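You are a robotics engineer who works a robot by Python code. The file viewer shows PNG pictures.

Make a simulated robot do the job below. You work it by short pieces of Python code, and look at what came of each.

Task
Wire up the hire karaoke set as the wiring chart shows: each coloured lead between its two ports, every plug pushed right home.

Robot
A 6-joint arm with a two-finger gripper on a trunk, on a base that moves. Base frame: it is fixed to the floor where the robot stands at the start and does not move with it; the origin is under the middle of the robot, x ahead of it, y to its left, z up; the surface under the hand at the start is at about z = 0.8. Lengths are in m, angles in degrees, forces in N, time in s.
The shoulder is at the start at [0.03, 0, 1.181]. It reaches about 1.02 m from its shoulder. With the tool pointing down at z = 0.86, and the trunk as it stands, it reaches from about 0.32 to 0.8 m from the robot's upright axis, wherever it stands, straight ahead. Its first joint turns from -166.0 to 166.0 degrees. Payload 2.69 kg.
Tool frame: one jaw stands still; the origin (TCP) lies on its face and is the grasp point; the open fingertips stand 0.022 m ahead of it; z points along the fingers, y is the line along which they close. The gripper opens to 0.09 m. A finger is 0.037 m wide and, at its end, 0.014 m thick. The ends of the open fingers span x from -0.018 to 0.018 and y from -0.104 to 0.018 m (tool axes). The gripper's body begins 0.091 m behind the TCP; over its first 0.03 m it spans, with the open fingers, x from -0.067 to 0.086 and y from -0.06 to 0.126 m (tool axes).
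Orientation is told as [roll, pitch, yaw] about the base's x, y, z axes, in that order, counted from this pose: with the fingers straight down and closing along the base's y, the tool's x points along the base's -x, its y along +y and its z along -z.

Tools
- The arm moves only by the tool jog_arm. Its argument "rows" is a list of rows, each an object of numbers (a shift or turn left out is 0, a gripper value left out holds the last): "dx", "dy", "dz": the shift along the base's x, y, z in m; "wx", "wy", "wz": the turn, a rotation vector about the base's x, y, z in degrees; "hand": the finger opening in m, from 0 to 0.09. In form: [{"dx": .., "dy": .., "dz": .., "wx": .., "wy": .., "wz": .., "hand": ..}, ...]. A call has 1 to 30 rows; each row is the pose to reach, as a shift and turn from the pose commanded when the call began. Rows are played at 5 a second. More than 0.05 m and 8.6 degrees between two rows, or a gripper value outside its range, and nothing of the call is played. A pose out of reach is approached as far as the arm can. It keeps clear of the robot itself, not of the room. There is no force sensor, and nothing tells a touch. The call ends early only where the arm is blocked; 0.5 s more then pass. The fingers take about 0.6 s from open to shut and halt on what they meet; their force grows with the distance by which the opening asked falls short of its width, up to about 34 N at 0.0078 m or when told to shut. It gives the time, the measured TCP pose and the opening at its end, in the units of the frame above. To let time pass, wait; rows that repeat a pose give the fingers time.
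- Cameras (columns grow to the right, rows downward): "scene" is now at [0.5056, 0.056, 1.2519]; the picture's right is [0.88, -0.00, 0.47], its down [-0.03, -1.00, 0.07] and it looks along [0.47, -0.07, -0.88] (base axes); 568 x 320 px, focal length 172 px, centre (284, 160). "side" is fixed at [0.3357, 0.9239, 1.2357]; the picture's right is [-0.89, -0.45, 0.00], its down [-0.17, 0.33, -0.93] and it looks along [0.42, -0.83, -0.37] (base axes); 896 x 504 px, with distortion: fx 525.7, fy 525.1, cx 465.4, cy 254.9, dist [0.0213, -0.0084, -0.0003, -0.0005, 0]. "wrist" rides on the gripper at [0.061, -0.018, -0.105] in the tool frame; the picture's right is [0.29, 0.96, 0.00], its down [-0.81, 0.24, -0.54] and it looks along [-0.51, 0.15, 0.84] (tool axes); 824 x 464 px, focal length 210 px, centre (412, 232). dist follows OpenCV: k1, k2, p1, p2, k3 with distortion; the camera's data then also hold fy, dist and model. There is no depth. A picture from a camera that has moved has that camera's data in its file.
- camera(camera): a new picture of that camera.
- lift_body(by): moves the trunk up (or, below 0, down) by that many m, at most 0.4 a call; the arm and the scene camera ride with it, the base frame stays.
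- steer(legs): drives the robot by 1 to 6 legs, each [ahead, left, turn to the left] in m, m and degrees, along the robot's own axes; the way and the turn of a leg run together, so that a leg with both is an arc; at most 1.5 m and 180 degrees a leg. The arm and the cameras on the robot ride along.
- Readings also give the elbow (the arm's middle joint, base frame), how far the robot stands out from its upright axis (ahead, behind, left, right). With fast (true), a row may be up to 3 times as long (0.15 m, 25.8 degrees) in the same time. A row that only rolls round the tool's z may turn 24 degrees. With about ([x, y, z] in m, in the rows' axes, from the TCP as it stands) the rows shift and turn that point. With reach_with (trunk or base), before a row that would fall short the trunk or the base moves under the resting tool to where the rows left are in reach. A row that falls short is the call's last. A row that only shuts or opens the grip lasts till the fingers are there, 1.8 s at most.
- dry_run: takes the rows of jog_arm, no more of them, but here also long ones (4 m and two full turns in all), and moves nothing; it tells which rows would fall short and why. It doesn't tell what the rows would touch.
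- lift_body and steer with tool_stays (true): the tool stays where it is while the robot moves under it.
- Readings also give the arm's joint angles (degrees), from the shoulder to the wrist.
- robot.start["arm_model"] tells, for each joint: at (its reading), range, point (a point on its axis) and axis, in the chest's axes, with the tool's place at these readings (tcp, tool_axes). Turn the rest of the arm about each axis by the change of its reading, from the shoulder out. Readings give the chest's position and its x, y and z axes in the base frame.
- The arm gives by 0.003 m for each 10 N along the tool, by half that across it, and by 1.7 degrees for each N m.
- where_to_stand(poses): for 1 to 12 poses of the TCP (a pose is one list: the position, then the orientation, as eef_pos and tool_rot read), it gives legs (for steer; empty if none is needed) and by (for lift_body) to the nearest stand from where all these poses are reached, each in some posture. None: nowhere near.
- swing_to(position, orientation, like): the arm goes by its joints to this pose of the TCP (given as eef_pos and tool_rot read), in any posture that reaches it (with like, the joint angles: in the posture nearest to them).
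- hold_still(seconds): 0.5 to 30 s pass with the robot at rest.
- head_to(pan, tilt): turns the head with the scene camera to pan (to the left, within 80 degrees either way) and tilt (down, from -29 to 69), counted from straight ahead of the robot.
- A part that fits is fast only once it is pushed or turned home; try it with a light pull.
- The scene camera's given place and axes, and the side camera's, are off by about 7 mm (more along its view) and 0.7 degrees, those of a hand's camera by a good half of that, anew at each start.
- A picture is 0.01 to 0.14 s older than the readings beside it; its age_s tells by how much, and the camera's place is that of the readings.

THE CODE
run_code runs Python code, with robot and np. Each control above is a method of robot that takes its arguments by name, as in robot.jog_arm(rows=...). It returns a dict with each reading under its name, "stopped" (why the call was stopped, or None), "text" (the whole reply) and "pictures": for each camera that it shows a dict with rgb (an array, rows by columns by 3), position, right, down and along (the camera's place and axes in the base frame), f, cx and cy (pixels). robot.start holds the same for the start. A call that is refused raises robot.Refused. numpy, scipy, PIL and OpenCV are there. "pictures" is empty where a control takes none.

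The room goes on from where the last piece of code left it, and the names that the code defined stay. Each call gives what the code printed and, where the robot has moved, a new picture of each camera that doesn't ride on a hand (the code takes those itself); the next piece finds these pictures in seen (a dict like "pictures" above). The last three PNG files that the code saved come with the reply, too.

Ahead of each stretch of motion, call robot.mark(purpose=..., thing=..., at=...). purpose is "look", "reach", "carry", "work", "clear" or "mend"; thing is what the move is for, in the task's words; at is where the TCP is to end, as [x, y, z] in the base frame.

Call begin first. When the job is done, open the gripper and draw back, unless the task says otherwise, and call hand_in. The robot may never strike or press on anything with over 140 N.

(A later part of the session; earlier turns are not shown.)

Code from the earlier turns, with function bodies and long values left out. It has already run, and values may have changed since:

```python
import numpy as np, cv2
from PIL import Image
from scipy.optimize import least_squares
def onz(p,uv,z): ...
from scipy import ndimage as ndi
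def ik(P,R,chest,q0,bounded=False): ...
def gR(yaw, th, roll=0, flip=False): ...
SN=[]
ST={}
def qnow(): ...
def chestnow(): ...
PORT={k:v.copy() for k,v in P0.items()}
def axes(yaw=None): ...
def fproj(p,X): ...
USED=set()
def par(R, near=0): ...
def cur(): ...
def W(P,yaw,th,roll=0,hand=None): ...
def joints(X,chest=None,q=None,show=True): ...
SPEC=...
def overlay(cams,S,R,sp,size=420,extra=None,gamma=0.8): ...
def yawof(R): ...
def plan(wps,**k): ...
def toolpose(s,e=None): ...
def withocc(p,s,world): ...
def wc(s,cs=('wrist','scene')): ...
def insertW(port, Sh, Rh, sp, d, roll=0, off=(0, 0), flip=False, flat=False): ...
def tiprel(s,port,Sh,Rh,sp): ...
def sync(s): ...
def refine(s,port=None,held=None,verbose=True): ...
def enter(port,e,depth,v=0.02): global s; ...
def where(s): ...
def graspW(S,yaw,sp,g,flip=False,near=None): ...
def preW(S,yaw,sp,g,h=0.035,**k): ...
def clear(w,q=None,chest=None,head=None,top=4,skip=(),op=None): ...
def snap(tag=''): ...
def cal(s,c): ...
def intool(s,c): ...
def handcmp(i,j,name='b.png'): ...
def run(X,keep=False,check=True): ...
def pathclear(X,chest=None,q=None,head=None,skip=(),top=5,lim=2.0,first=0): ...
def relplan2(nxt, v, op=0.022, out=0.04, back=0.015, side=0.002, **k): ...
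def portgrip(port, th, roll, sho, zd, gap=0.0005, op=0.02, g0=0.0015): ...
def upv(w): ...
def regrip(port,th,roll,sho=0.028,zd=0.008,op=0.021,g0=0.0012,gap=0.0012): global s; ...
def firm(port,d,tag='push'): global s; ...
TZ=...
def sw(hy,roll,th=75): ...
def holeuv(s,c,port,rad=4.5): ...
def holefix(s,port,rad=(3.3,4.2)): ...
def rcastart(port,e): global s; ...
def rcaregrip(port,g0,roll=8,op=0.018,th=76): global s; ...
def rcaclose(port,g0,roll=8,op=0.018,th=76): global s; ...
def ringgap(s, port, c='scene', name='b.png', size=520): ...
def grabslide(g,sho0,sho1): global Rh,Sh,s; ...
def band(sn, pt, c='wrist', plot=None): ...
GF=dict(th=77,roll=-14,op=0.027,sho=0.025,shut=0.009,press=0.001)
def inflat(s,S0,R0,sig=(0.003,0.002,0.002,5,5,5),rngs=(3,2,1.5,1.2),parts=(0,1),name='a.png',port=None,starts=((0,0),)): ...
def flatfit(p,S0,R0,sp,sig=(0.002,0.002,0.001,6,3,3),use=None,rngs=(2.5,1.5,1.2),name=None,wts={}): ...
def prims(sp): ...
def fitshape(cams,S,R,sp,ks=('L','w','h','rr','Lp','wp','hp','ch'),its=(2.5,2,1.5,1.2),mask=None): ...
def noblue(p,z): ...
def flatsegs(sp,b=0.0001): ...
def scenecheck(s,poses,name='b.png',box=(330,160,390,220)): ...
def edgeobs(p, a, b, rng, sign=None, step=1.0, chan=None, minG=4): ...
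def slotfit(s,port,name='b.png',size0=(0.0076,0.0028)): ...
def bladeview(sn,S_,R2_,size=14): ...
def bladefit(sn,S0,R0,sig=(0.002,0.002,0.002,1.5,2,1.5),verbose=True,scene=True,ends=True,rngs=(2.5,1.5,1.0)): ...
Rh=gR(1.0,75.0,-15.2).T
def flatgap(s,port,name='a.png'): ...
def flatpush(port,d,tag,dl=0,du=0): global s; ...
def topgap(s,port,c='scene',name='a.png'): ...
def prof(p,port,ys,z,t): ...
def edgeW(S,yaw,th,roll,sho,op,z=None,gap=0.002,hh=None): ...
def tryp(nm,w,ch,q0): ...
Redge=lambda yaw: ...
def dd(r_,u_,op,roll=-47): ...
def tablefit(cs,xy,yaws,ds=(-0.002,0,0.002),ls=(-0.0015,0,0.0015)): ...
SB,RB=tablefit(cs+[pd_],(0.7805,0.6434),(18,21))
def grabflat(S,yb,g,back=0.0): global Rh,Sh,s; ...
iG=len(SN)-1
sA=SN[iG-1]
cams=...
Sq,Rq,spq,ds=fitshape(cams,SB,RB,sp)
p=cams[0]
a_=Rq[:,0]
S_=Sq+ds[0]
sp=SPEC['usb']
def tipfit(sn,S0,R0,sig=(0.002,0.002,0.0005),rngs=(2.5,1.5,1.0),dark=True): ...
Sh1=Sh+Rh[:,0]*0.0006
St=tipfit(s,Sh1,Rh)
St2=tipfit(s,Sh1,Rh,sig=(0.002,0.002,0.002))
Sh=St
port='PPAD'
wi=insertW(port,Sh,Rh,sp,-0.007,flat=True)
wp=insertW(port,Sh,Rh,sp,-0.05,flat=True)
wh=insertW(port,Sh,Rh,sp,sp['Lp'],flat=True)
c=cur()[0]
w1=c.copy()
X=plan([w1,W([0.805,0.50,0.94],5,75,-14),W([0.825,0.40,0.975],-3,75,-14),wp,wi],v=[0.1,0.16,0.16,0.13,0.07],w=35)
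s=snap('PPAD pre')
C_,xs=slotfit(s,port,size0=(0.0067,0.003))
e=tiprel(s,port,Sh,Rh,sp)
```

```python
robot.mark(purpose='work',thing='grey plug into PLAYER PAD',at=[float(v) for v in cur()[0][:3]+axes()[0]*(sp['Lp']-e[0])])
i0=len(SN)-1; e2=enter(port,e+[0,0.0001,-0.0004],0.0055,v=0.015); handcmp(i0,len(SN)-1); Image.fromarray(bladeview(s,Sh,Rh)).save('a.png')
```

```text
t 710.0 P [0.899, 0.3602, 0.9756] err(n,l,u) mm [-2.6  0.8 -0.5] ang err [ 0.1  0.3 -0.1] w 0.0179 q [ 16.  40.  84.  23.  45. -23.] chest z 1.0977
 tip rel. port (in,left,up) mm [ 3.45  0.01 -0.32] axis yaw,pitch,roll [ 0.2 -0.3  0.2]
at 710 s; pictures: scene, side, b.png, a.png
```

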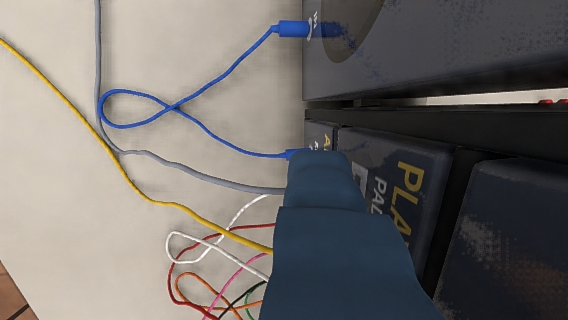

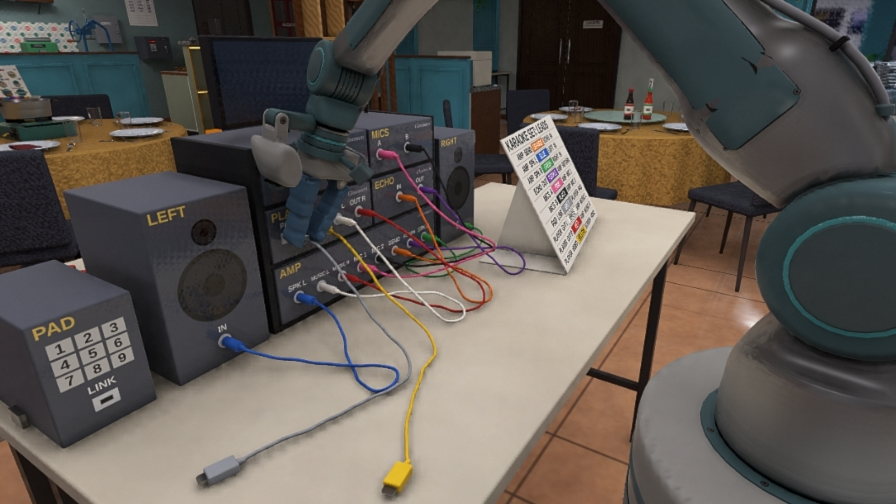

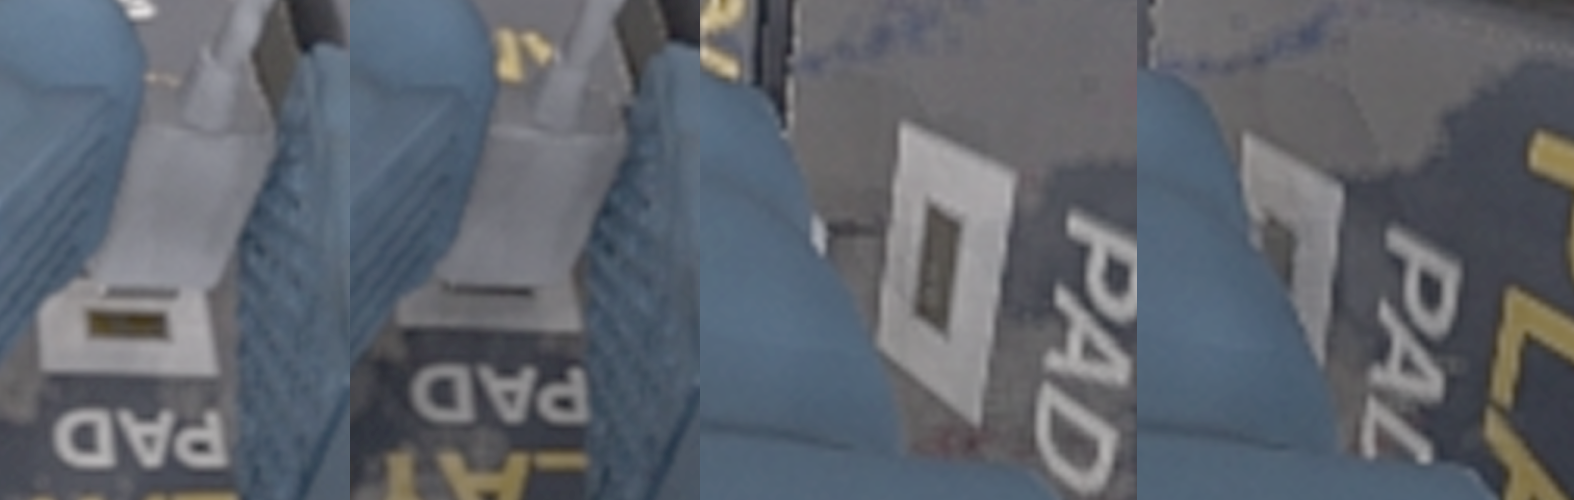

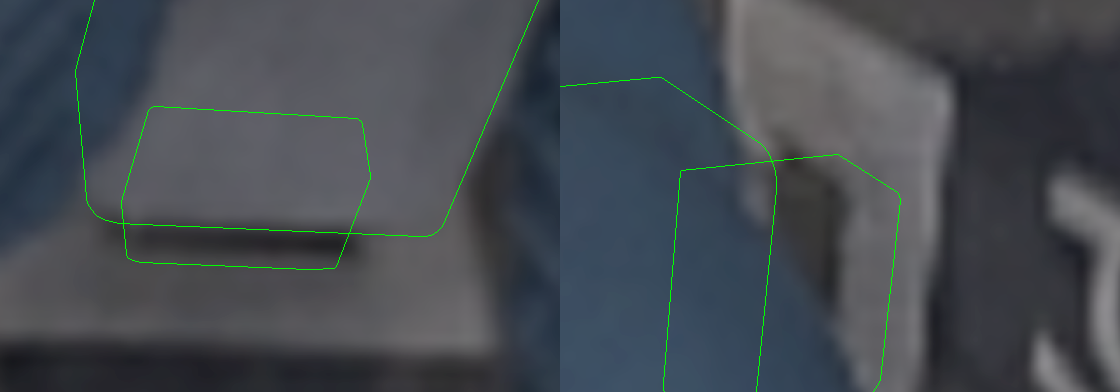

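```python
n,l,u=axes()
lag0=(ST['cmd'][0]-toolpose(s)[0])@n; d=sp['Lp']-e2[0]+0.0075-lag0; print(lag0,d)
robot.mark(purpose='work',thing='grey lead plug into PLAYER PAD',at=list(map(float,toolpose(s)[0]+n*(sp['Lp']-e2[0]))))
mv,lag=flatpush(port,d,'home',0,0.0002)
```

```text
0.0023840289341708807 0.011066977539221224
 body edge at 6.45, frame edge at 8.95 mm; gap about -1.00 mm
t 710.9 P [0.9042, 0.361, 0.9762] err(n,l,u) mm [-8.6  2.1 -0.1] ang err [-0.3  1.  -0.1] w 0.0179 q [ 16.  42.  82.  22.  47. -21.] chest z 1.0973
 tip rel. port (in,left,up) mm [8.82 0.14 0.21] axis yaw,pitch,roll [ 0.  -1.2  0.2]
 moved mm 5.66 cmd [ 7.8 -1.3 -0. ] 0.0179
 body edge at 10.40, frame edge at 9.40 mm; gap about -4.99 mm
at 711 s; pictures: scene, side, a.png, b.png
```

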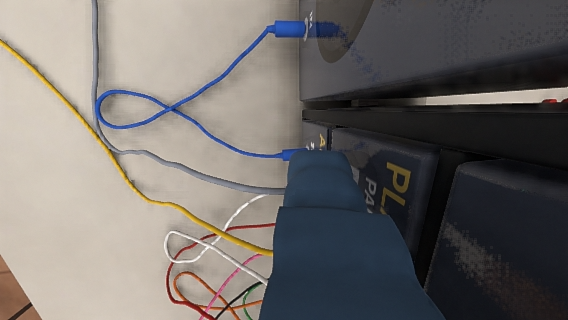

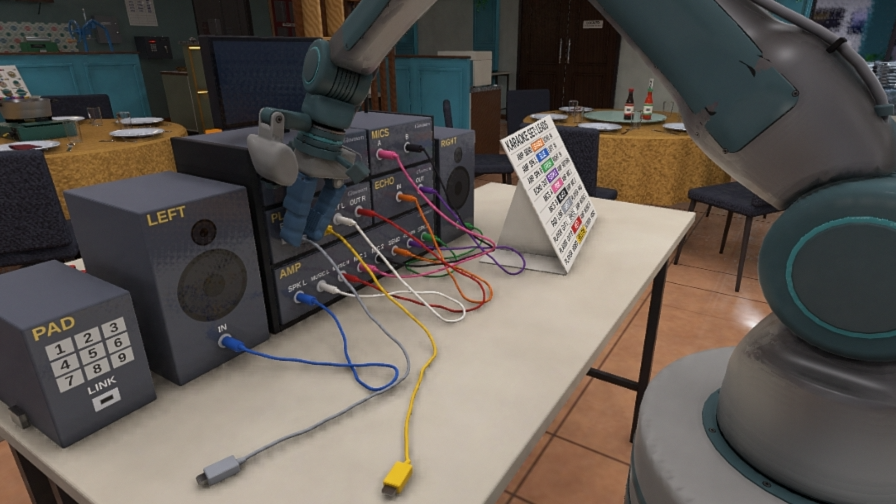

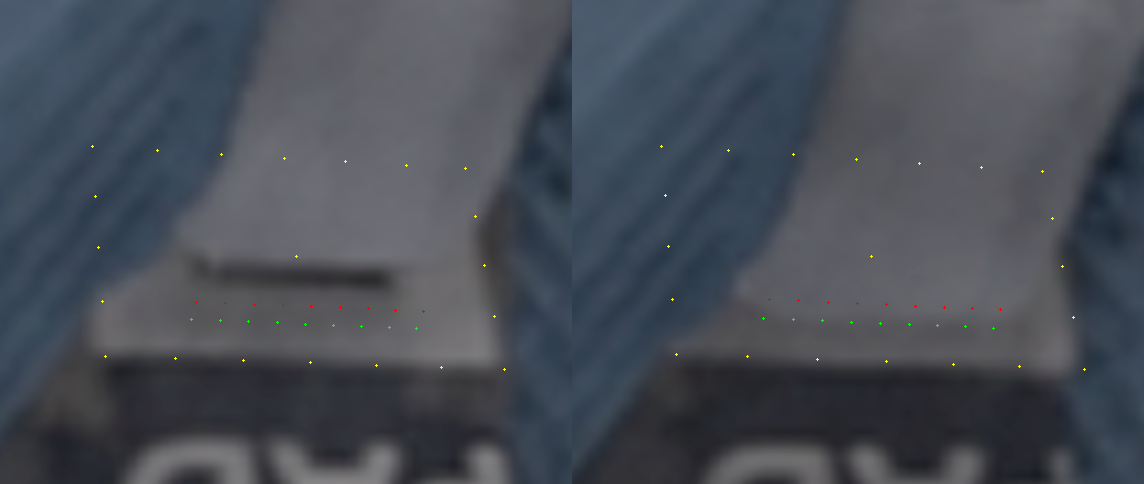

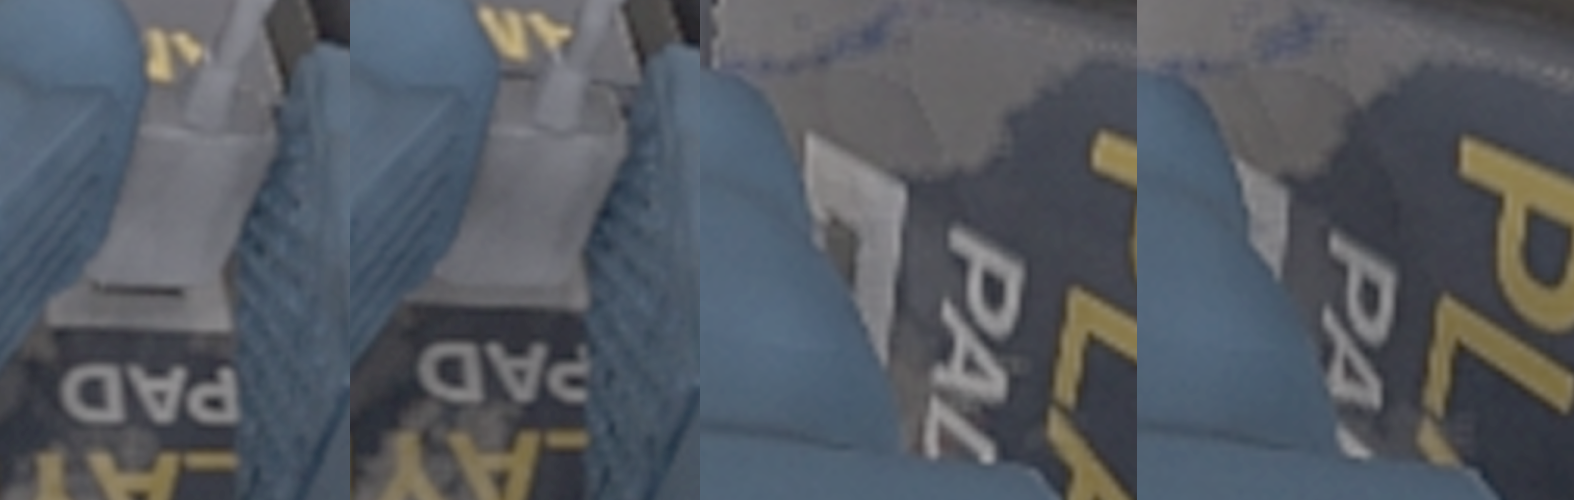

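```python
robot.mark(purpose='work',thing='grey lead plug in PLAYER PAD: light pull',at=list(map(float,toolpose(s)[0])))
mv,lag=flatpush(port,-lag-0.0025,'pull',0.0008,0)
```

```text
body edge at 10.40, frame edge at 9.40 mm; gap about -4.99 mm
t 711.8 P [0.9042, 0.3597, 0.9748] err(n,l,u) mm [ 1.8  0.  -1.5] ang err [-0.2 -0.2  0. ] w 0.0179 q [ 16.  40.  84.  23.  44. -23.] chest z 1.0978
 tip rel. port (in,left,up) mm [8.83 0.04 0.02] axis yaw,pitch,roll [0.1 0.1 0.2]
 moved mm -0.43 cmd [-2.1 -0.4  1. ] 0.0179
 body edge at 9.55, frame edge at 9.05 mm; gap about -4.63 mm
at 712 s; pictures: scene, side, a.png, b.png
```

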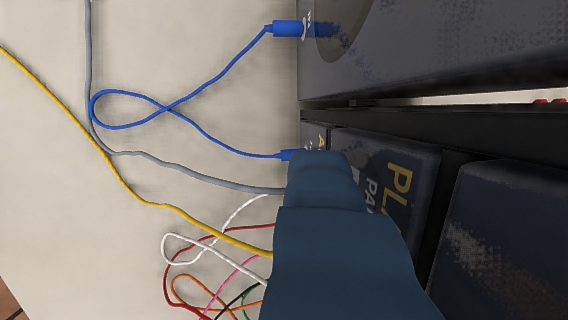

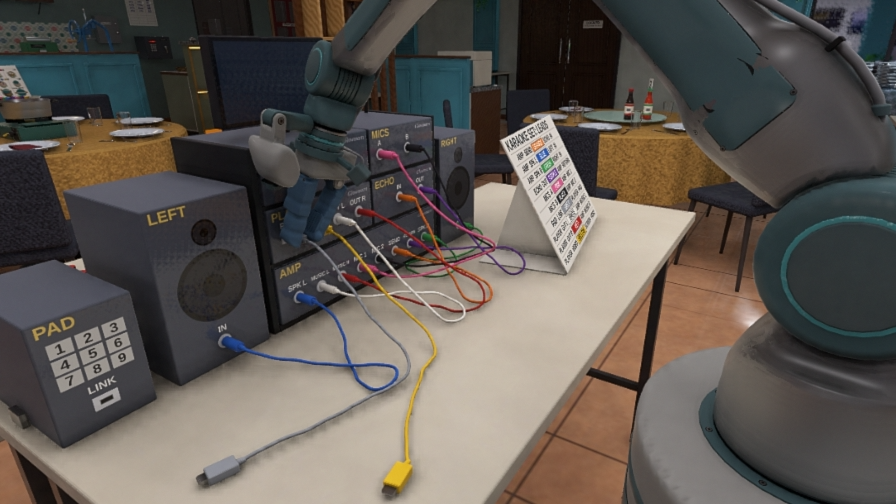

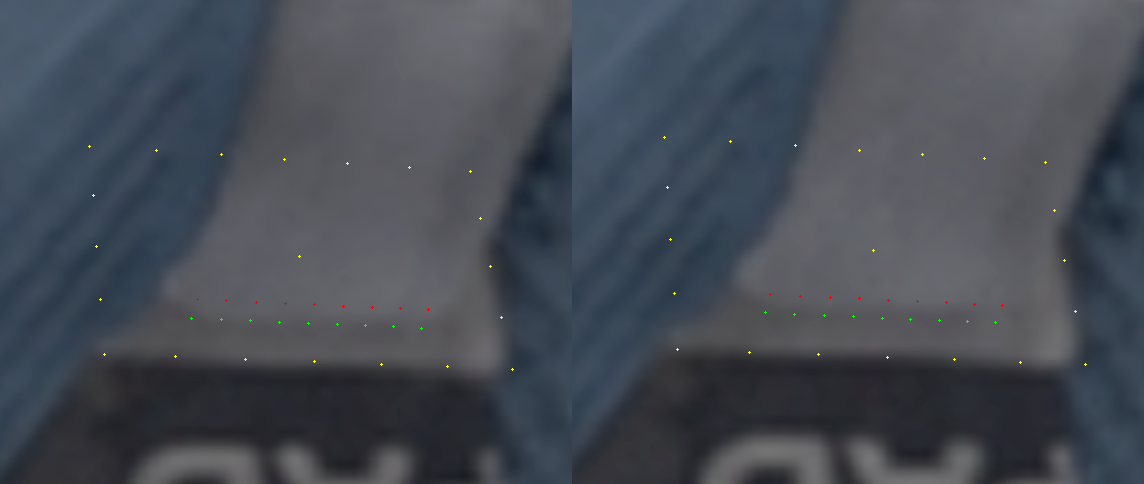

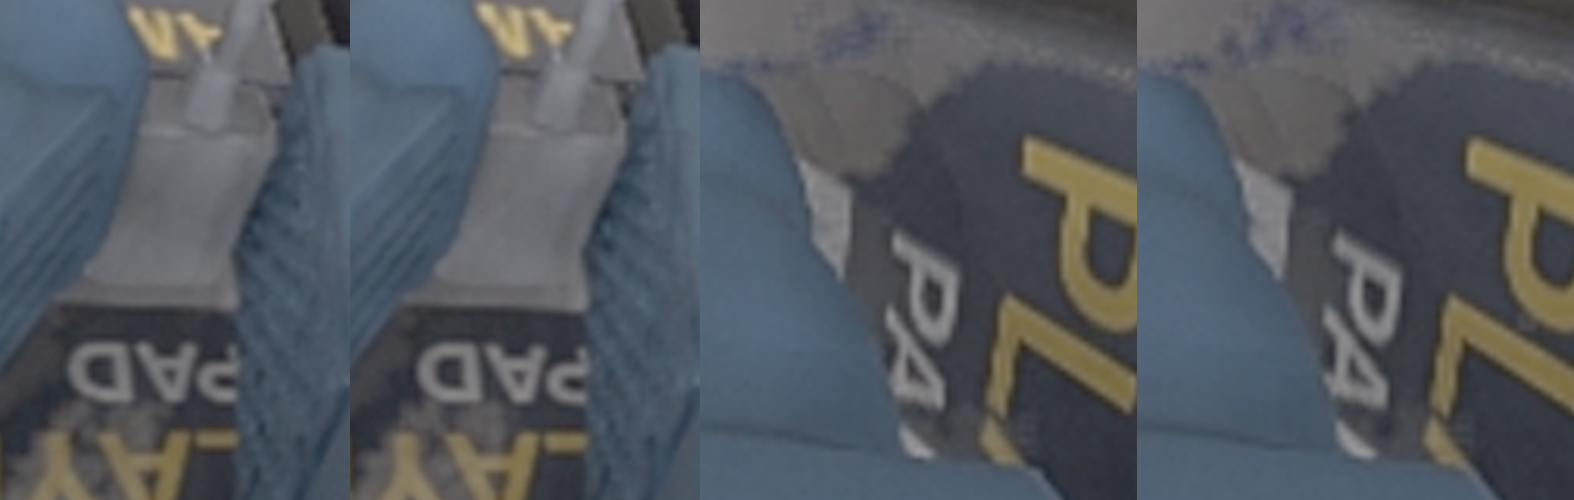

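```python
USED.add('PPAD')
print(PORT['LIN'],PORT['LINK'],PORT['SPKL'],PORT['RIN'])
print(par(toolpose(s)[1]))
```

```text
[0.9459 0.4852 0.8361] [0.9609 0.6446 0.8362] [0.9326 0.3459 0.8481] [ 0.8862 -0.1413  0.8366]
[ -5.2351  74.7754 -13.97  ]
at 712 s; pictures: none, as the robot has not moved
```

```python
for th in (68,70,72,75):
    for roll in (-14,-8,0):
        G0=portgrip('LIN',th,roll,0.028,0.008,gap=-0.0004,op=0.013,g0=0.0)
        X=np.array([G0]); 
        try:
            q=ik(G0[:3],gR(*G0[3:6]),qnow(),chestnow())
        except Exception as ex: q=None
        print(th,roll,clear(G0,skip=('LIN',),top=3))
```

```text
68 -14 [(6.7, 'fix', 'spkL'), (11.4, 'mov', 'spkL'), (19.4, 'mov', 'table')]
68 -8 [(6.7, 'fix', 'spkL'), (11.4, 'mov', 'spkL'), (19.2, 'fix', 'table')]
68 0 [(6.7, 'fix', 'spkL'), (11.4, 'mov', 'spkL'), (17.4, 'fix', 'table')]
70 -14 [(6.9, 'fix', 'spkL'), (11.4, 'mov', 'spkL'), (19.8, 'mov', 'table')]
70 -8 [(6.9, 'fix', 'spkL'), (11.4, 'mov', 'spkL'), (19.6, 'fix', 'table')]
70 0 [(6.9, 'fix', 'spkL'), (11.4, 'mov', 'spkL'), (17.8, 'fix', 'table')]
72 -14 [(7.2, 'fix', 'spkL'), (11.4, 'mov', 'spkL'), (16.1, 'teal', 'spkL')]
72 -8 [(7.2, 'fix', 'spkL'), (11.4, 'mov', 'spkL'), (16.1, 'teal', 'spkL')]
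72 0 [(7.2, 'fix', 'spkL'), (11.4, 'mov', 'spkL'), (16.1, 'teal', 'spkL')]
75 -14 [(7.6, 'fix', 'spkL'), (10.2, 'teal', 'spkL'), (11.3, 'mov', 'spkL')]
75 -8 [(7.6, 'fix', 'spkL'), (10.2, 'teal', 'spkL'), (11.3, 'mov', 'spkL')]
75 0 [(7.6, 'fix', 'spkL'), (10.2, 'teal', 'spkL'), (11.3, 'mov', 'spkL')]
at 712 s; pictures: none, as the robot has not moved
```

```python
th_,ro_=73,-8
G0=portgrip('LIN',th_,ro_,0.028,0.008,gap=0.0022,op=0.024,g0=0.0023)
Rg=gR(*G0[3:6]); zz=Rg[:,2]-n*(Rg[:,2]@n); zz/=np.linalg.norm(zz)
PRE=G0.copy(); PRE[:3]-=zz*0.026; 
MID=PRE.copy(); MID[:3]+=np.array([0,0,0.07])-n*0.03-l*0.03
X=relplan2([MID,PRE],[0.16,0.10],op=0.024,out=0.03,back=0.02,side=0.002,w=30,ta=0.4)
print(X.round(3)); print(pathclear(X,first=4,skip=())); joints(X)
for i in range(6): print(i,clear(X[i],skip=('PPAD',),top=3))
```

```text
[[  0.904   0.36    0.975  -5.235  74.775 -13.97    0.024]
 [  0.905   0.361   0.975  -5.235  74.775 -13.97    0.024]
 [  0.904   0.36    0.978  -5.235  74.775 -13.97    0.024]
 [  0.9     0.359   0.988  -5.235  74.775 -13.97    0.024]
 [  0.89    0.363   0.997  -5.244  74.696 -13.704   0.024]
 [  0.884   0.381   0.991  -5.279  74.387 -12.665   0.024]
 [  0.883   0.409   0.974  -5.331  73.93  -11.129   0.024]
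 [  0.882   0.437   0.958  -5.383  73.471  -9.585   0.024]
 [  0.883   0.46    0.941  -5.423  73.119  -8.4     0.024]
 [  0.889   0.473   0.924  -5.437  73.     -8.      0.024]
 [  0.897   0.479   0.906  -5.437  73.     -8.      0.024]
 [  0.905   0.486   0.889  -5.437  73.     -8.      0.024]
 [  0.912   0.491   0.875  -5.437  73.     -8.      0.024]
 [  0.914   0.493   0.871  -5.437  73.     -8.      0.024]]
rows 14 ok True qmin [  1.  36.  84.  14.  26. -23.] qmax [16. 47. 95. 23. 45. -5.] step [3. 2. 3. 2. 4. 4.] end [ 1. 47. 90. 14. 26. -5.] err 0.0
 clear [(4.1, 'mov', 'PPAD', 6), (8.3, 'fix', 'LIN', 13), (9.6, 'fix', 'spkL', 13), (13.5, 'mov', 'spkL', 13), (15.7, 'fix', 'PPAD', 4)]
True
rows 14 ok True qmin [  1.  36.  84.  14.  26. -23.] qmax [16. 47. 95. 23. 45. -5.] step [3. 2. 3. 2. 4. 4.] end [ 1. 47. 90. 14. 26. -5.] err 0.0
0 [(4.0, 'mov', 'PVID'), (6.9, 'fix', 'stack'), (9.8, 'teal', 'stack')]
1 [(4.9, 'mov', 'PVID'), (6.9, 'fix', 'stack'), (9.8, 'teal', 'stack')]
2 [(4.7, 'mov', 'PVID'), (7.3, 'fix', 'stack'), (10.3, 'teal', 'stack')]
3 [(8.2, 'mov', 'PVID'), (11.4, 'fix', 'stack'), (14.3, 'teal', 'stack')]
4 [(16.9, 'mov', 'PVID'), (21.5, 'fix', 'stack'), (24.6, 'teal', 'stack')]
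5 [(29.2, 'mov', 'PVID'), (29.6, 'fix', 'stack'), (33.2, 'mov', 'stack')]
at 712 s; pictures: none, as the robot has not moved
```

```python
M1=PRE.copy(); M1[:3]=[0.888,0.415,1.0]
M2=PRE.copy(); M2[:3]+=np.array([0,0,0.05])-n*0.016-l*0.004
X=relplan2([M1,M2,PRE],[0.16,0.18,0.10],op=0.024,out=0.03,back=0.012,side=0.002,w=30,ta=0.4)
ok=pathclear(X,first=4); print(len(X))
if ok:
    robot.mark(purpose='clear',thing='grey lead plug in PLAYER PAD',at=list(map(float,X[4][:3])))
    robot.mark(purpose='reach',thing='blue lead plug in LEFT IN (2 mm short)',at=list(map(float,PRE[:3])))
    run(X,keep=True); s=snap('LIN pre'); refine(s); where(s)
    g1=ringgap(s,'LIN','wrist',None); g2=ringgap(s,'LIN','scene',None)
    Image.fromarray(np.hstack([g1[1],g2[1]])).save('a.png'); Image.fromarray(cal(s,'wrist')['rgb']).save('b.png')
```

```text
rows 14 ok True qmin [  1.  35.  84.  13.  26. -23.] qmax [16. 47. 93. 23. 45. -5.] step [4. 2. 3. 4. 4. 5.] end [ 1. 47. 90. 14. 26. -5.] err 0.0
 clear [(8.3, 'fix', 'LIN', 13), (9.6, 'fix', 'spkL', 13), (13.5, 'mov', 'spkL', 13), (14.7, 'mov', 'PPAD', 6), (16.1, 'fix', 'stack', 4)]
14
t 715.7 P [0.9126, 0.4964, 0.8695] err(n,l,u) mm [-1.5  3.2 -1.3] ang err [ 0.   0.1 -0.2] w 0.0242 q [ 1. 47. 90. 15. 26. -6.] chest z 1.098
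 rings wLINK:42/0.34 e [0.6 0.1 0.4] [ 0.02 -0.01 -0.03] dport [0. 0. 0.]
 tool [0.913  0.4954 0.87  ] cmd [0.9138 0.493  0.8708] par [-5.4 73.1 -8.2] w 0.0242
 ringgap LIN wrist gap mm 2.53 side 0.01 dr 0.08 n 36 31 ring shift [ 3.   0.6 -3. ] R 11.0 ring plane 0.00
 ringgap LIN scene gap mm 0.70 side 0.00 dr 0.00 n 0 0 ring shift [0. 0. 0.] R 11.0 ring plane 0.00
at 716 s; pictures: scene, side, a.png, b.png
```

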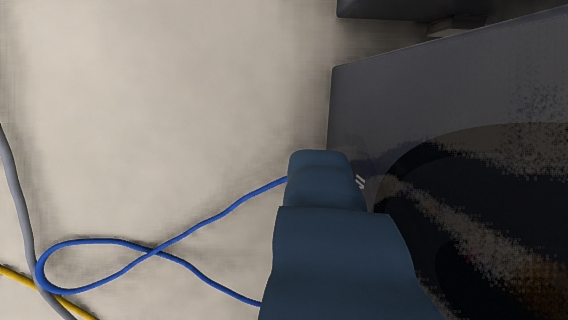

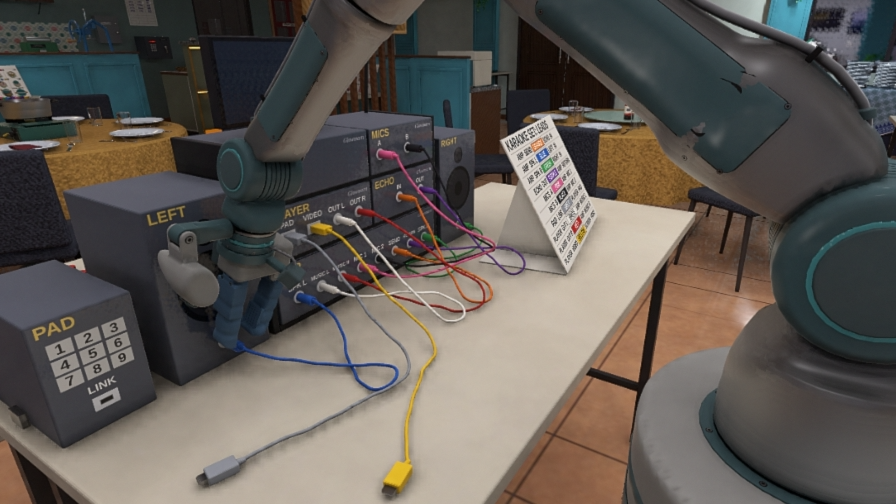

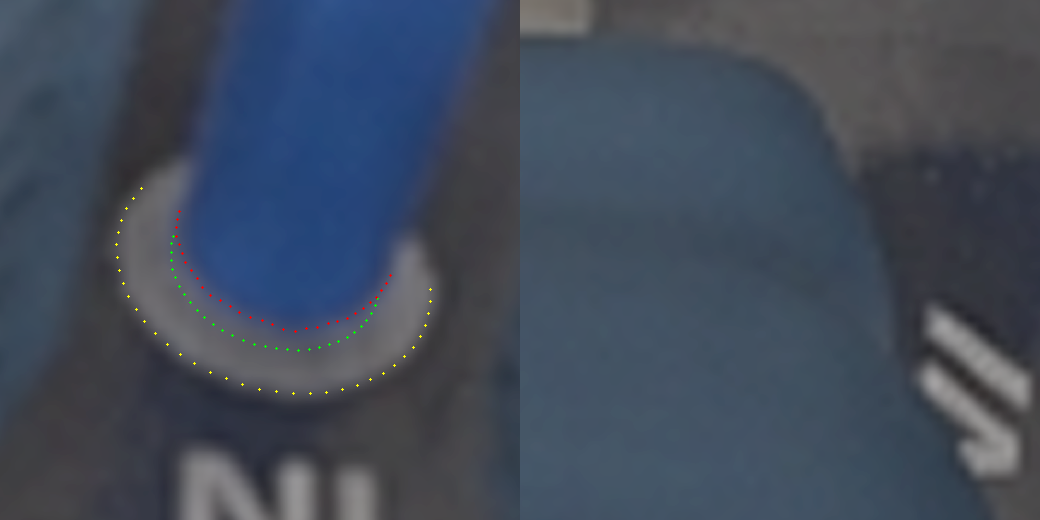

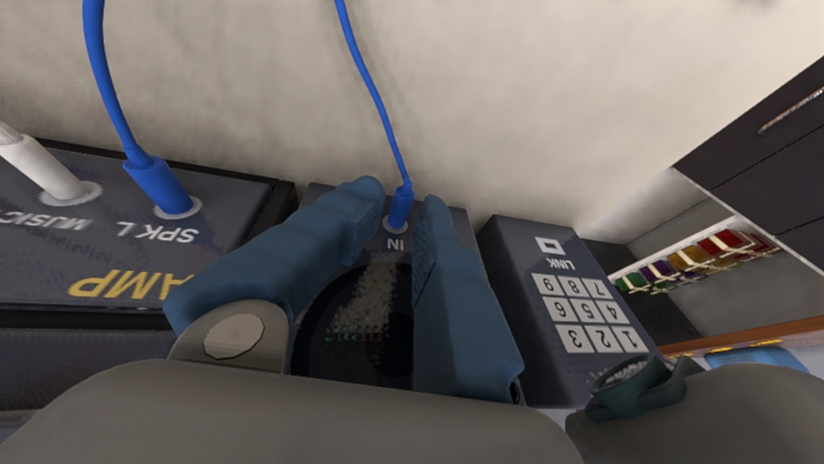

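```python
g3=ringgap(s,'SPKL','wrist','b.png')
port='LIN'; sp=SPEC['jack']
robot.mark(purpose='mend',thing='blue lead plug in LEFT IN: grip to push it home',at=list(map(float,portgrip('LIN',th_,ro_,0.028,0.008,g0=0.0023)[:3])))
regrip('LIN',th_,ro_,sho=0.028,zd=0.008,op=0.024,g0=0.0023,gap=0.0018)
g1=ringgap(s,'LIN','wrist',None); g2=ringgap(s,'LIN','scene',None)
Image.fromarray(np.hstack([g1[1],g2[1]])).save('a.png'); print(s['r']['width'])
```

```text
ringgap SPKL wrist gap mm 0.47 side -0.22 dr 0.04 n 36 31 ring shift [ 2.5 -2.4 -2.4] R 11.0 ring plane 0.00
rows 7 ok True qmin [ 1. 47. 89. 15. 24. -7.] qmax [ 1. 50. 90. 15. 26. -6.] step [0. 1. 1. 0. 1. 0.] end [ 1. 50. 89. 15. 24. -7.] err 0.0
 clear [(9.6, 'fix', 'spkL', 3), (13.5, 'mov', 'spkL', 3), (16.4, 'teal', 'spkL', 3), (20.2, 'fix', 'table', 5), (21.3, 'mov', 'table', 3)]
t 717.1 P [0.9155, 0.4929, 0.8444] err(n,l,u) mm [ 1.7 -1.  -0.3] ang err [0.2 0.  0.1] w 0.013 q [ 1. 50. 89. 16. 24. -7.] chest z 1.098
 tool [0.9152 0.4936 0.8447] cmd [0.9139 0.4941 0.8447] par [-5.2 73.  -8. ] w 0.013
 ringgap LIN wrist gap mm 1.98 side 0.33 dr -0.06 n 29 17 ring shift [ 2.7 -0.1 -1.9] R 11.0 ring plane 0.00
 ringgap LIN scene gap mm 2.20 side 0.07 dr 0.23 n 29 23 ring shift [ 2.8 -3.7 -3.8] R 11.0 ring plane 0.00
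0.013
at 717 s; pictures: scene, side, b.png, a.png
```

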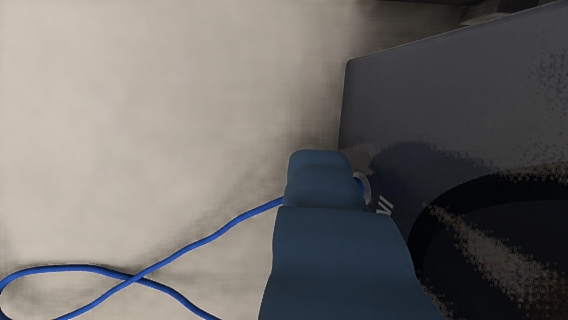

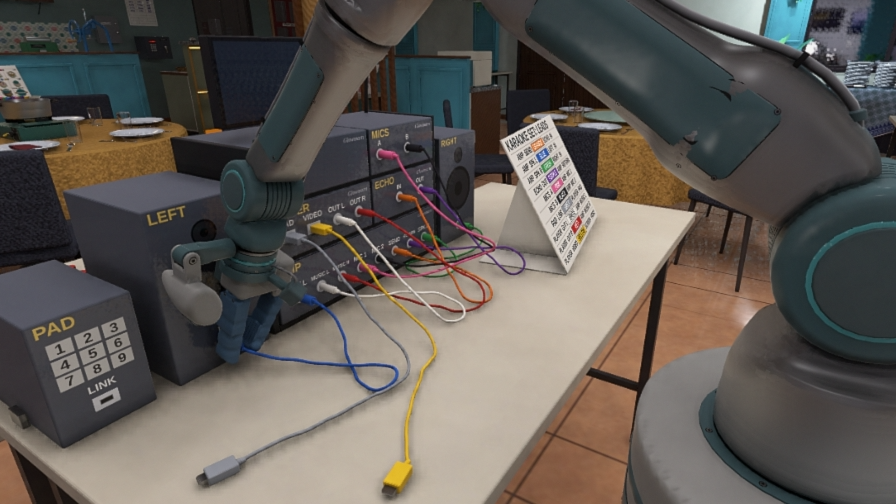

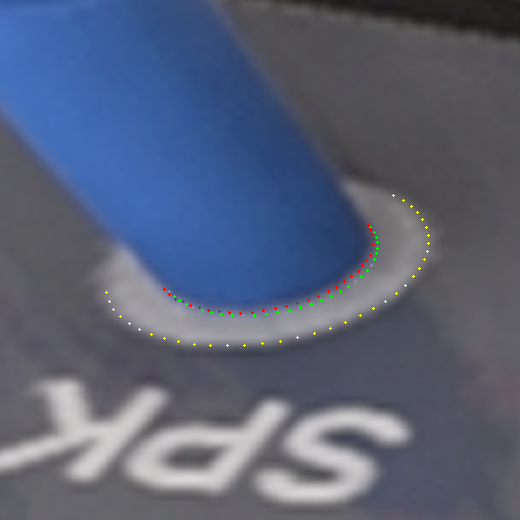

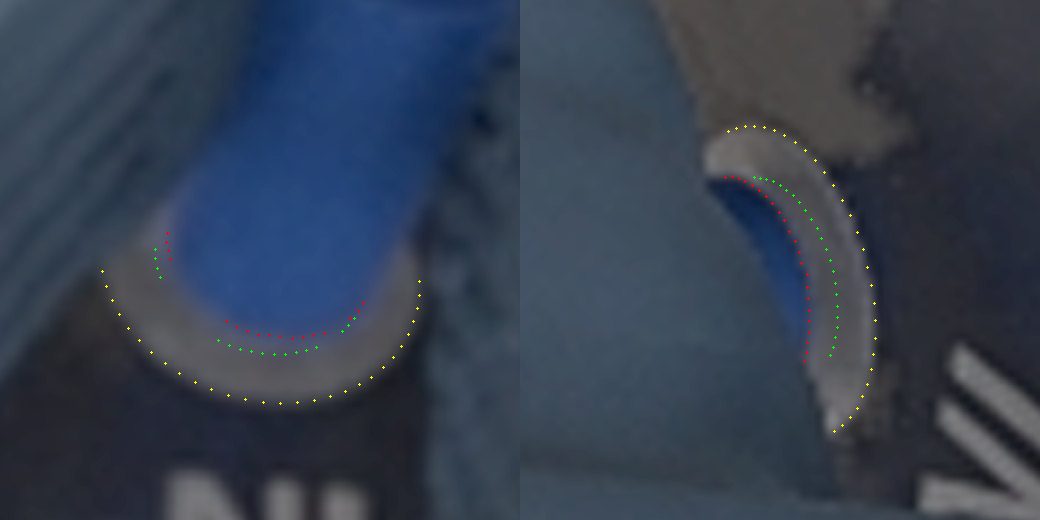

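```python
lag0=(ST['cmd'][0]-toolpose(s)[0])@n; d=0.002+0.0075-lag0; print(lag0,d)
robot.mark(purpose='mend',thing='blue lead plug in LEFT IN: push home',at=list(map(float,toolpose(s)[0]+n*0.002)))
mv,lag=firm('LIN',d)
g1=ringgap(s,'LIN','wrist',None); g2=ringgap(s,'LIN','scene',None)
Image.fromarray(np.hstack([g1[1],g2[1]])).save('b.png'); print(s['r']['width'])
```

```text
-0.0013646992494373855 0.010864699249437386
t 718.0 P [0.917, 0.4935, 0.8447] err(n,l,u) mm [-7.7 -0.3  0. ] ang err [0.1 0.6 0. ] w 0.013 q [ 1. 51. 87. 15. 25. -6.] chest z 1.0973
 gap LIN {'wrist': 0.33, 'scene': 0.5}
 moved mm 2.28 lag 7.2
 ringgap LIN wrist gap mm -0.38 side 0.15 dr -0.17 n 26 19 ring shift [ 3.8  0.4 -2.7] R 11.0 ring plane 0.00
 ringgap LIN scene gap mm -0.20 side 0.10 dr 0.16 n 24 23 ring shift [ 1.1 -2.3 -2. ] R 11.0 ring plane 0.00
0.013
at 718 s; pictures: scene, side, a.png, b.png
```

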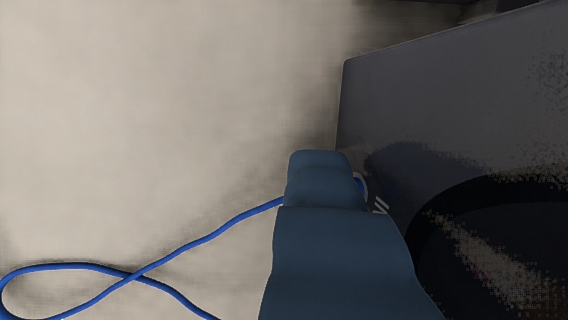

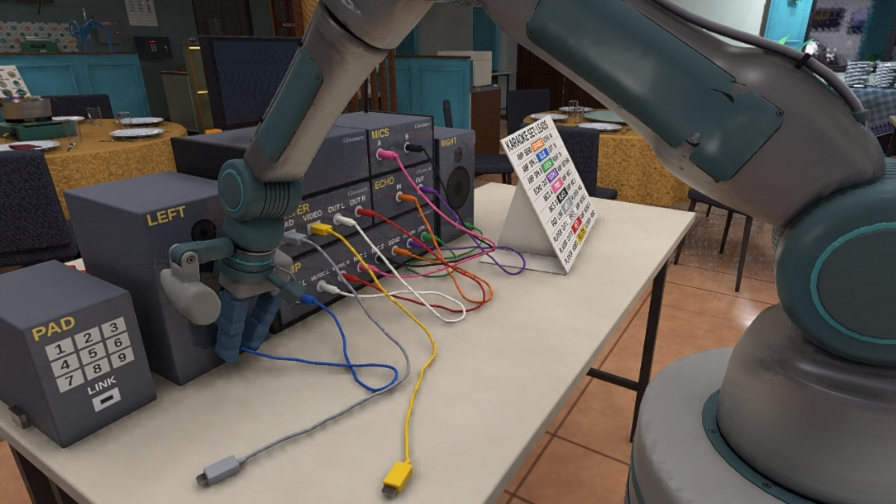

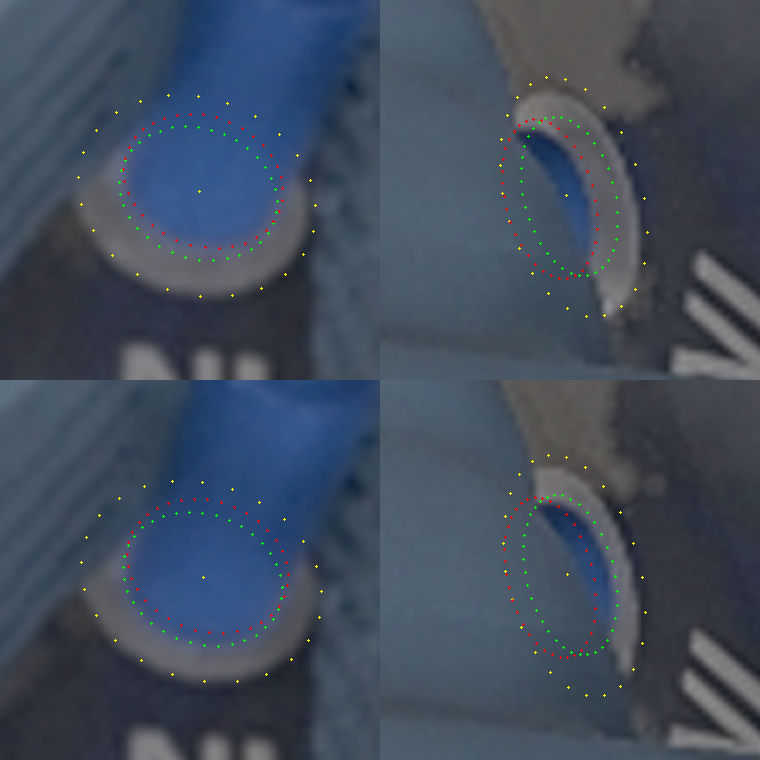

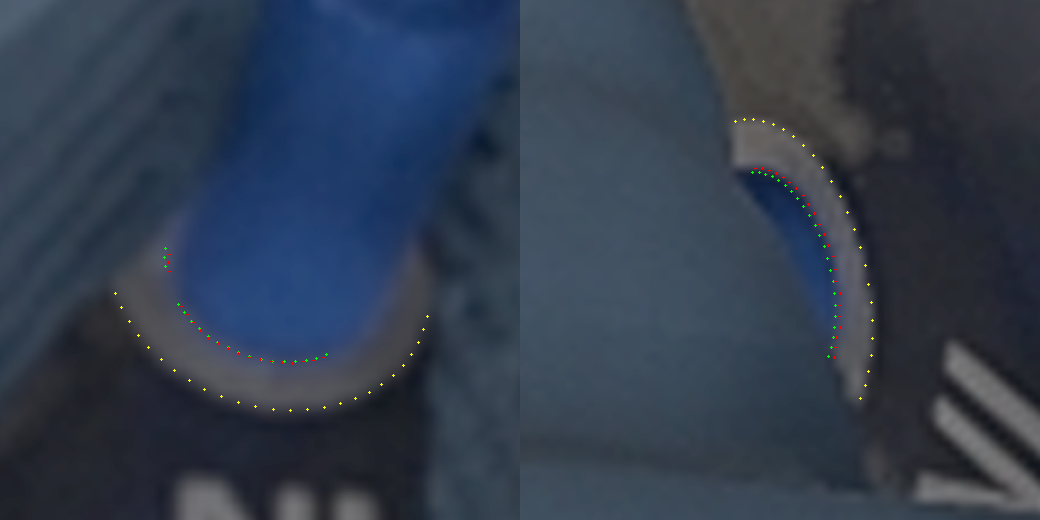

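```python
robot.mark(purpose='work',thing='blue lead plug in LEFT IN: light pull',at=list(map(float,toolpose(s)[0])))
mv,lag=firm('LIN',-lag-0.0025,'pull')
g1=ringgap(s,'LIN','wrist',None); g2=ringgap(s,'LIN','scene',None)
p=cal(s,'side'); sp=SPEC['usb']
Sg=onz(p,(210,476),TZ+sp['h']); print(Sg)
Sg,Rg=tablefit([p],Sg[:2],[35,45,55,65]); print(Sg,yawof(Rg))
```

```text
t 718.9 P [0.9169, 0.4935, 0.8443] err(n,l,u) mm [ 1.9 -0.3 -0.4] ang err [0.1 0.1 0.1] w 0.013 q [ 1. 50. 89. 15. 24. -7.] chest z 1.0977
 gap LIN {'wrist': 0.5, 'scene': 0.5}
 moved mm 0.01 lag -2.5
 ringgap LIN wrist gap mm -0.01 side 0.03 dr -0.04 n 27 14 ring shift [ 3.3  0.4 -2.4] R 11.0 ring plane 0.00
 ringgap LIN scene gap mm -0.14 side 0.12 dr 0.11 n 24 23 ring shift [ 1.5 -2.4 -2.5] R 11.0 ring plane 0.00
[0.7755 0.6555 0.8059]
[(13.9, [0.778, 0.6583, 0.8063], np.float64(62.9)), (13.6, [0.7777, 0.6582, 0.8064], np.float64(65.4)), (13.6, [0.7777, 0.6582, 0.8064], np.float64(65.6))]
[0.778  0.6583 0.8063] 62.945538439968054
at 719 s; pictures: scene, side, a.png
```

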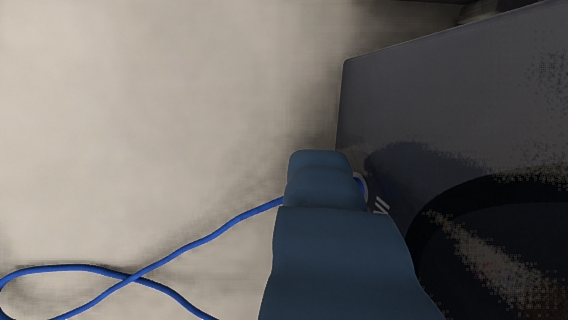

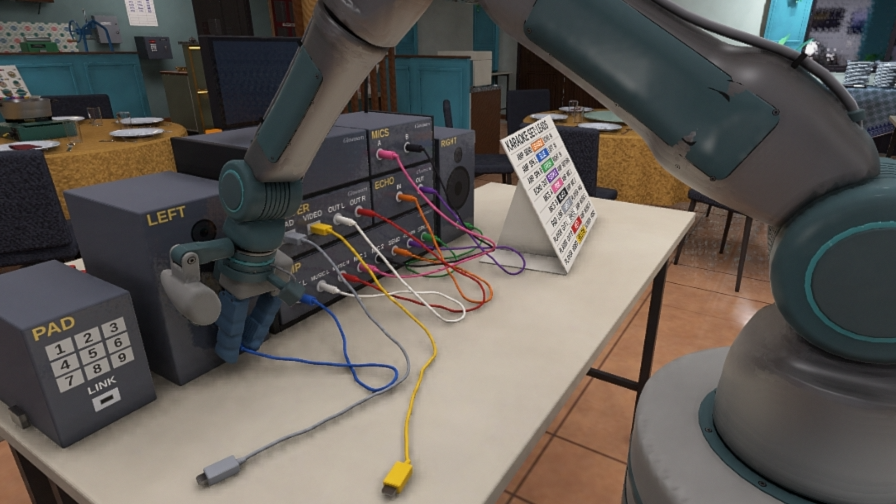

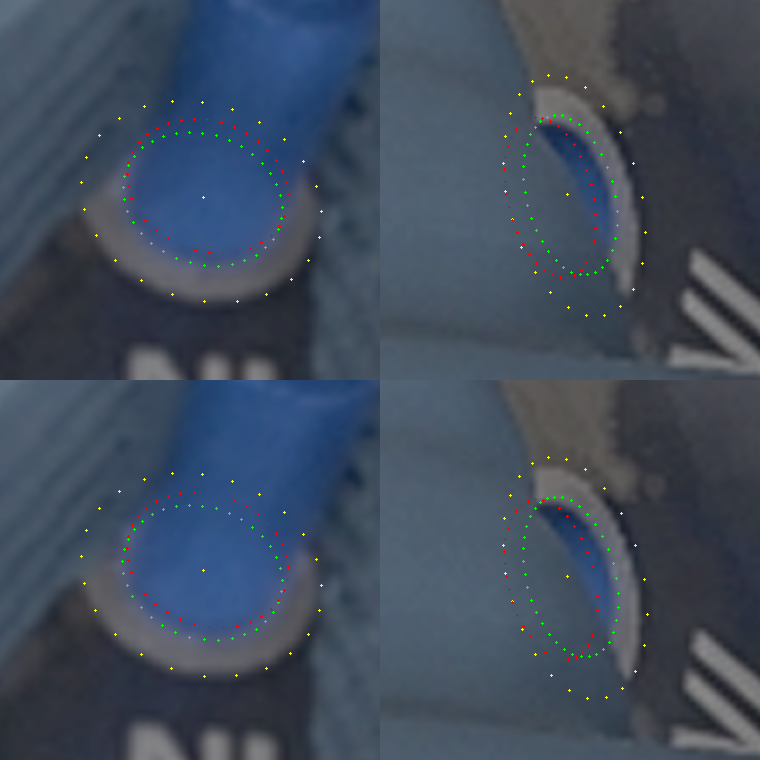

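```python
Image.fromarray(overlay([p],Sg,Rg,sp,600)).save('a.png')
yb=64.5
PRE=preW(Sg,yb,sp,GF,h=0.035,near=0); print(PRE.round(3))
M1=PRE.copy(); M1[:3]=[0.83,0.56,0.90]; M1[3]=25
X=relplan2([M1,PRE],[0.2,0.15],op=0.027,out=0.035,back=0.012,side=0.002,w=50,ta=0.4)
print(X.round(3)); print(pathclear(X,first=4))
A_,G_,_=graspW(Sg,yb,sp,GF,near=0); print(joints(np.vstack([X,[G_]]))[0])
Image.fromarray(cal(s,'wrist')['rgb']).save('b.png')
```

```text
[  0.767   0.633   0.862  64.5    75.    -14.      0.027]
[[  0.918   0.494   0.844  -5.325  73.073  -7.962   0.027]
 [  0.918   0.495   0.844  -5.325  73.073  -7.962   0.027]
 [  0.917   0.494   0.847  -5.325  73.073  -7.962   0.027]
 [  0.914   0.494   0.858  -5.325  73.073  -7.962   0.027]
 [  0.904   0.497   0.874  -3.446  73.193  -8.337   0.027]
 [  0.884   0.512   0.885   3.441  73.63   -9.708   0.027]
 [  0.859   0.534   0.892  13.312  74.257 -11.673   0.027]
 [  0.836   0.556   0.896  23.26   74.784 -13.323   0.027]
 [  0.817   0.575   0.892  33.371  74.996 -13.987   0.027]
 [  0.8     0.594   0.882  43.589  75.    -14.      0.027]
 [  0.784   0.613   0.872  53.809  75.    -14.      0.027]
 [  0.771   0.628   0.865  61.759  75.    -14.      0.027]
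 [  0.767   0.633   0.862  64.5    75.    -14.      0.027]]
rows 13 ok True qmin [ -7.  41.  88.  15.  24. -78.] qmax [  1.  50. 100.  33.  44.  -6.] step [ 2.  3.  3.  6.  4. 14.] end [ -7.  44.  99.  30.  44. -78.] err 0.0
 clear [(14.8, 'fix', 'LIN', 4), (20.1, 'fix', 'spkL', 4), (20.5, 'mov', 'LIN', 4), (22.3, 'mov', 'spkL', 4), (25.1, 'teal', 'spkL', 4)]
True
rows 14 ok True qmin [ -8.  41.  88.  15.  24. -81.] qmax [  1.  50. 100.  33.  44.  -6.] step [ 2.  3.  3.  6.  4. 14.] end [ -8.  47. 100.  33.  40. -81.] err 0.0
True
at 719 s; pictures: a.png, b.png
```

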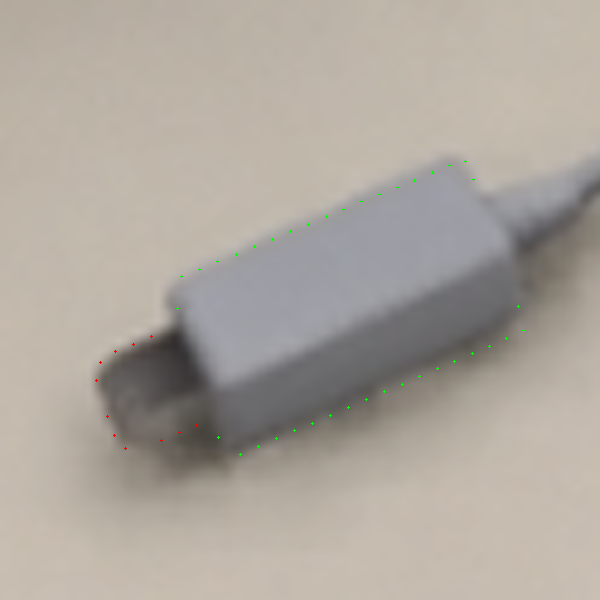

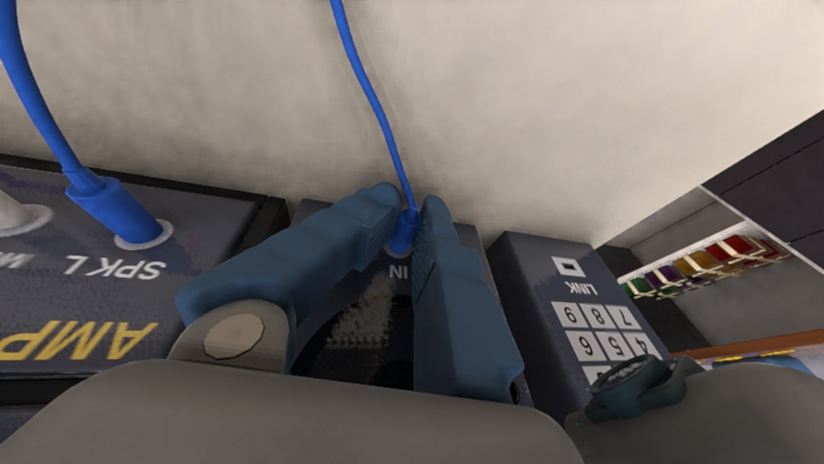

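```python
robot.mark(purpose='reach',thing='second plug of the grey lead',at=list(map(float,PRE[:3])))
run(X,keep=True); s=snap('grey B pre'); refine(s); where(s)
cs=wc(s)+[cal(s,'side')]
Sg,Rg=tablefit(cs,Sg[:2],[60,65,70]); print(Sg,yawof(Rg))
Image.fromarray(overlay(cs,Sg,Rg,sp,520)).save('a.png'); Image.fromarray(cal(s,'wrist')['rgb']).save('b.png')
```

```text
t 721.9 P [0.7693, 0.632, 0.8639] err(n,l,u) mm [ 2.3 -0.8  2. ] ang err [ 0.2 -0.2 -0. ] w 0.0272 q [ -7.  44. 100.  30.  44. -78.] chest z 1.0977
 rings wLINK:39/0.29 e [-0.1  0.1 -1.2] [-0.    0.03 -0.  ] dport [0. 0. 0.]
 tool [0.7688 0.6321 0.8626] cmd [0.7671 0.633  0.8619] par [ 64.7  74.8 -14.1] w 0.0272
[(14.1, [0.7781, 0.6579, 0.8055], np.float64(67.3)), (14.1, [0.7781, 0.6579, 0.8055], np.float64(67.3)), (14.1, [0.7781, 0.6579, 0.8055], np.float64(67.3))]
[0.7781 0.6579 0.8055] 67.25447329162154
at 722 s; pictures: scene, side, a.png, b.png
```

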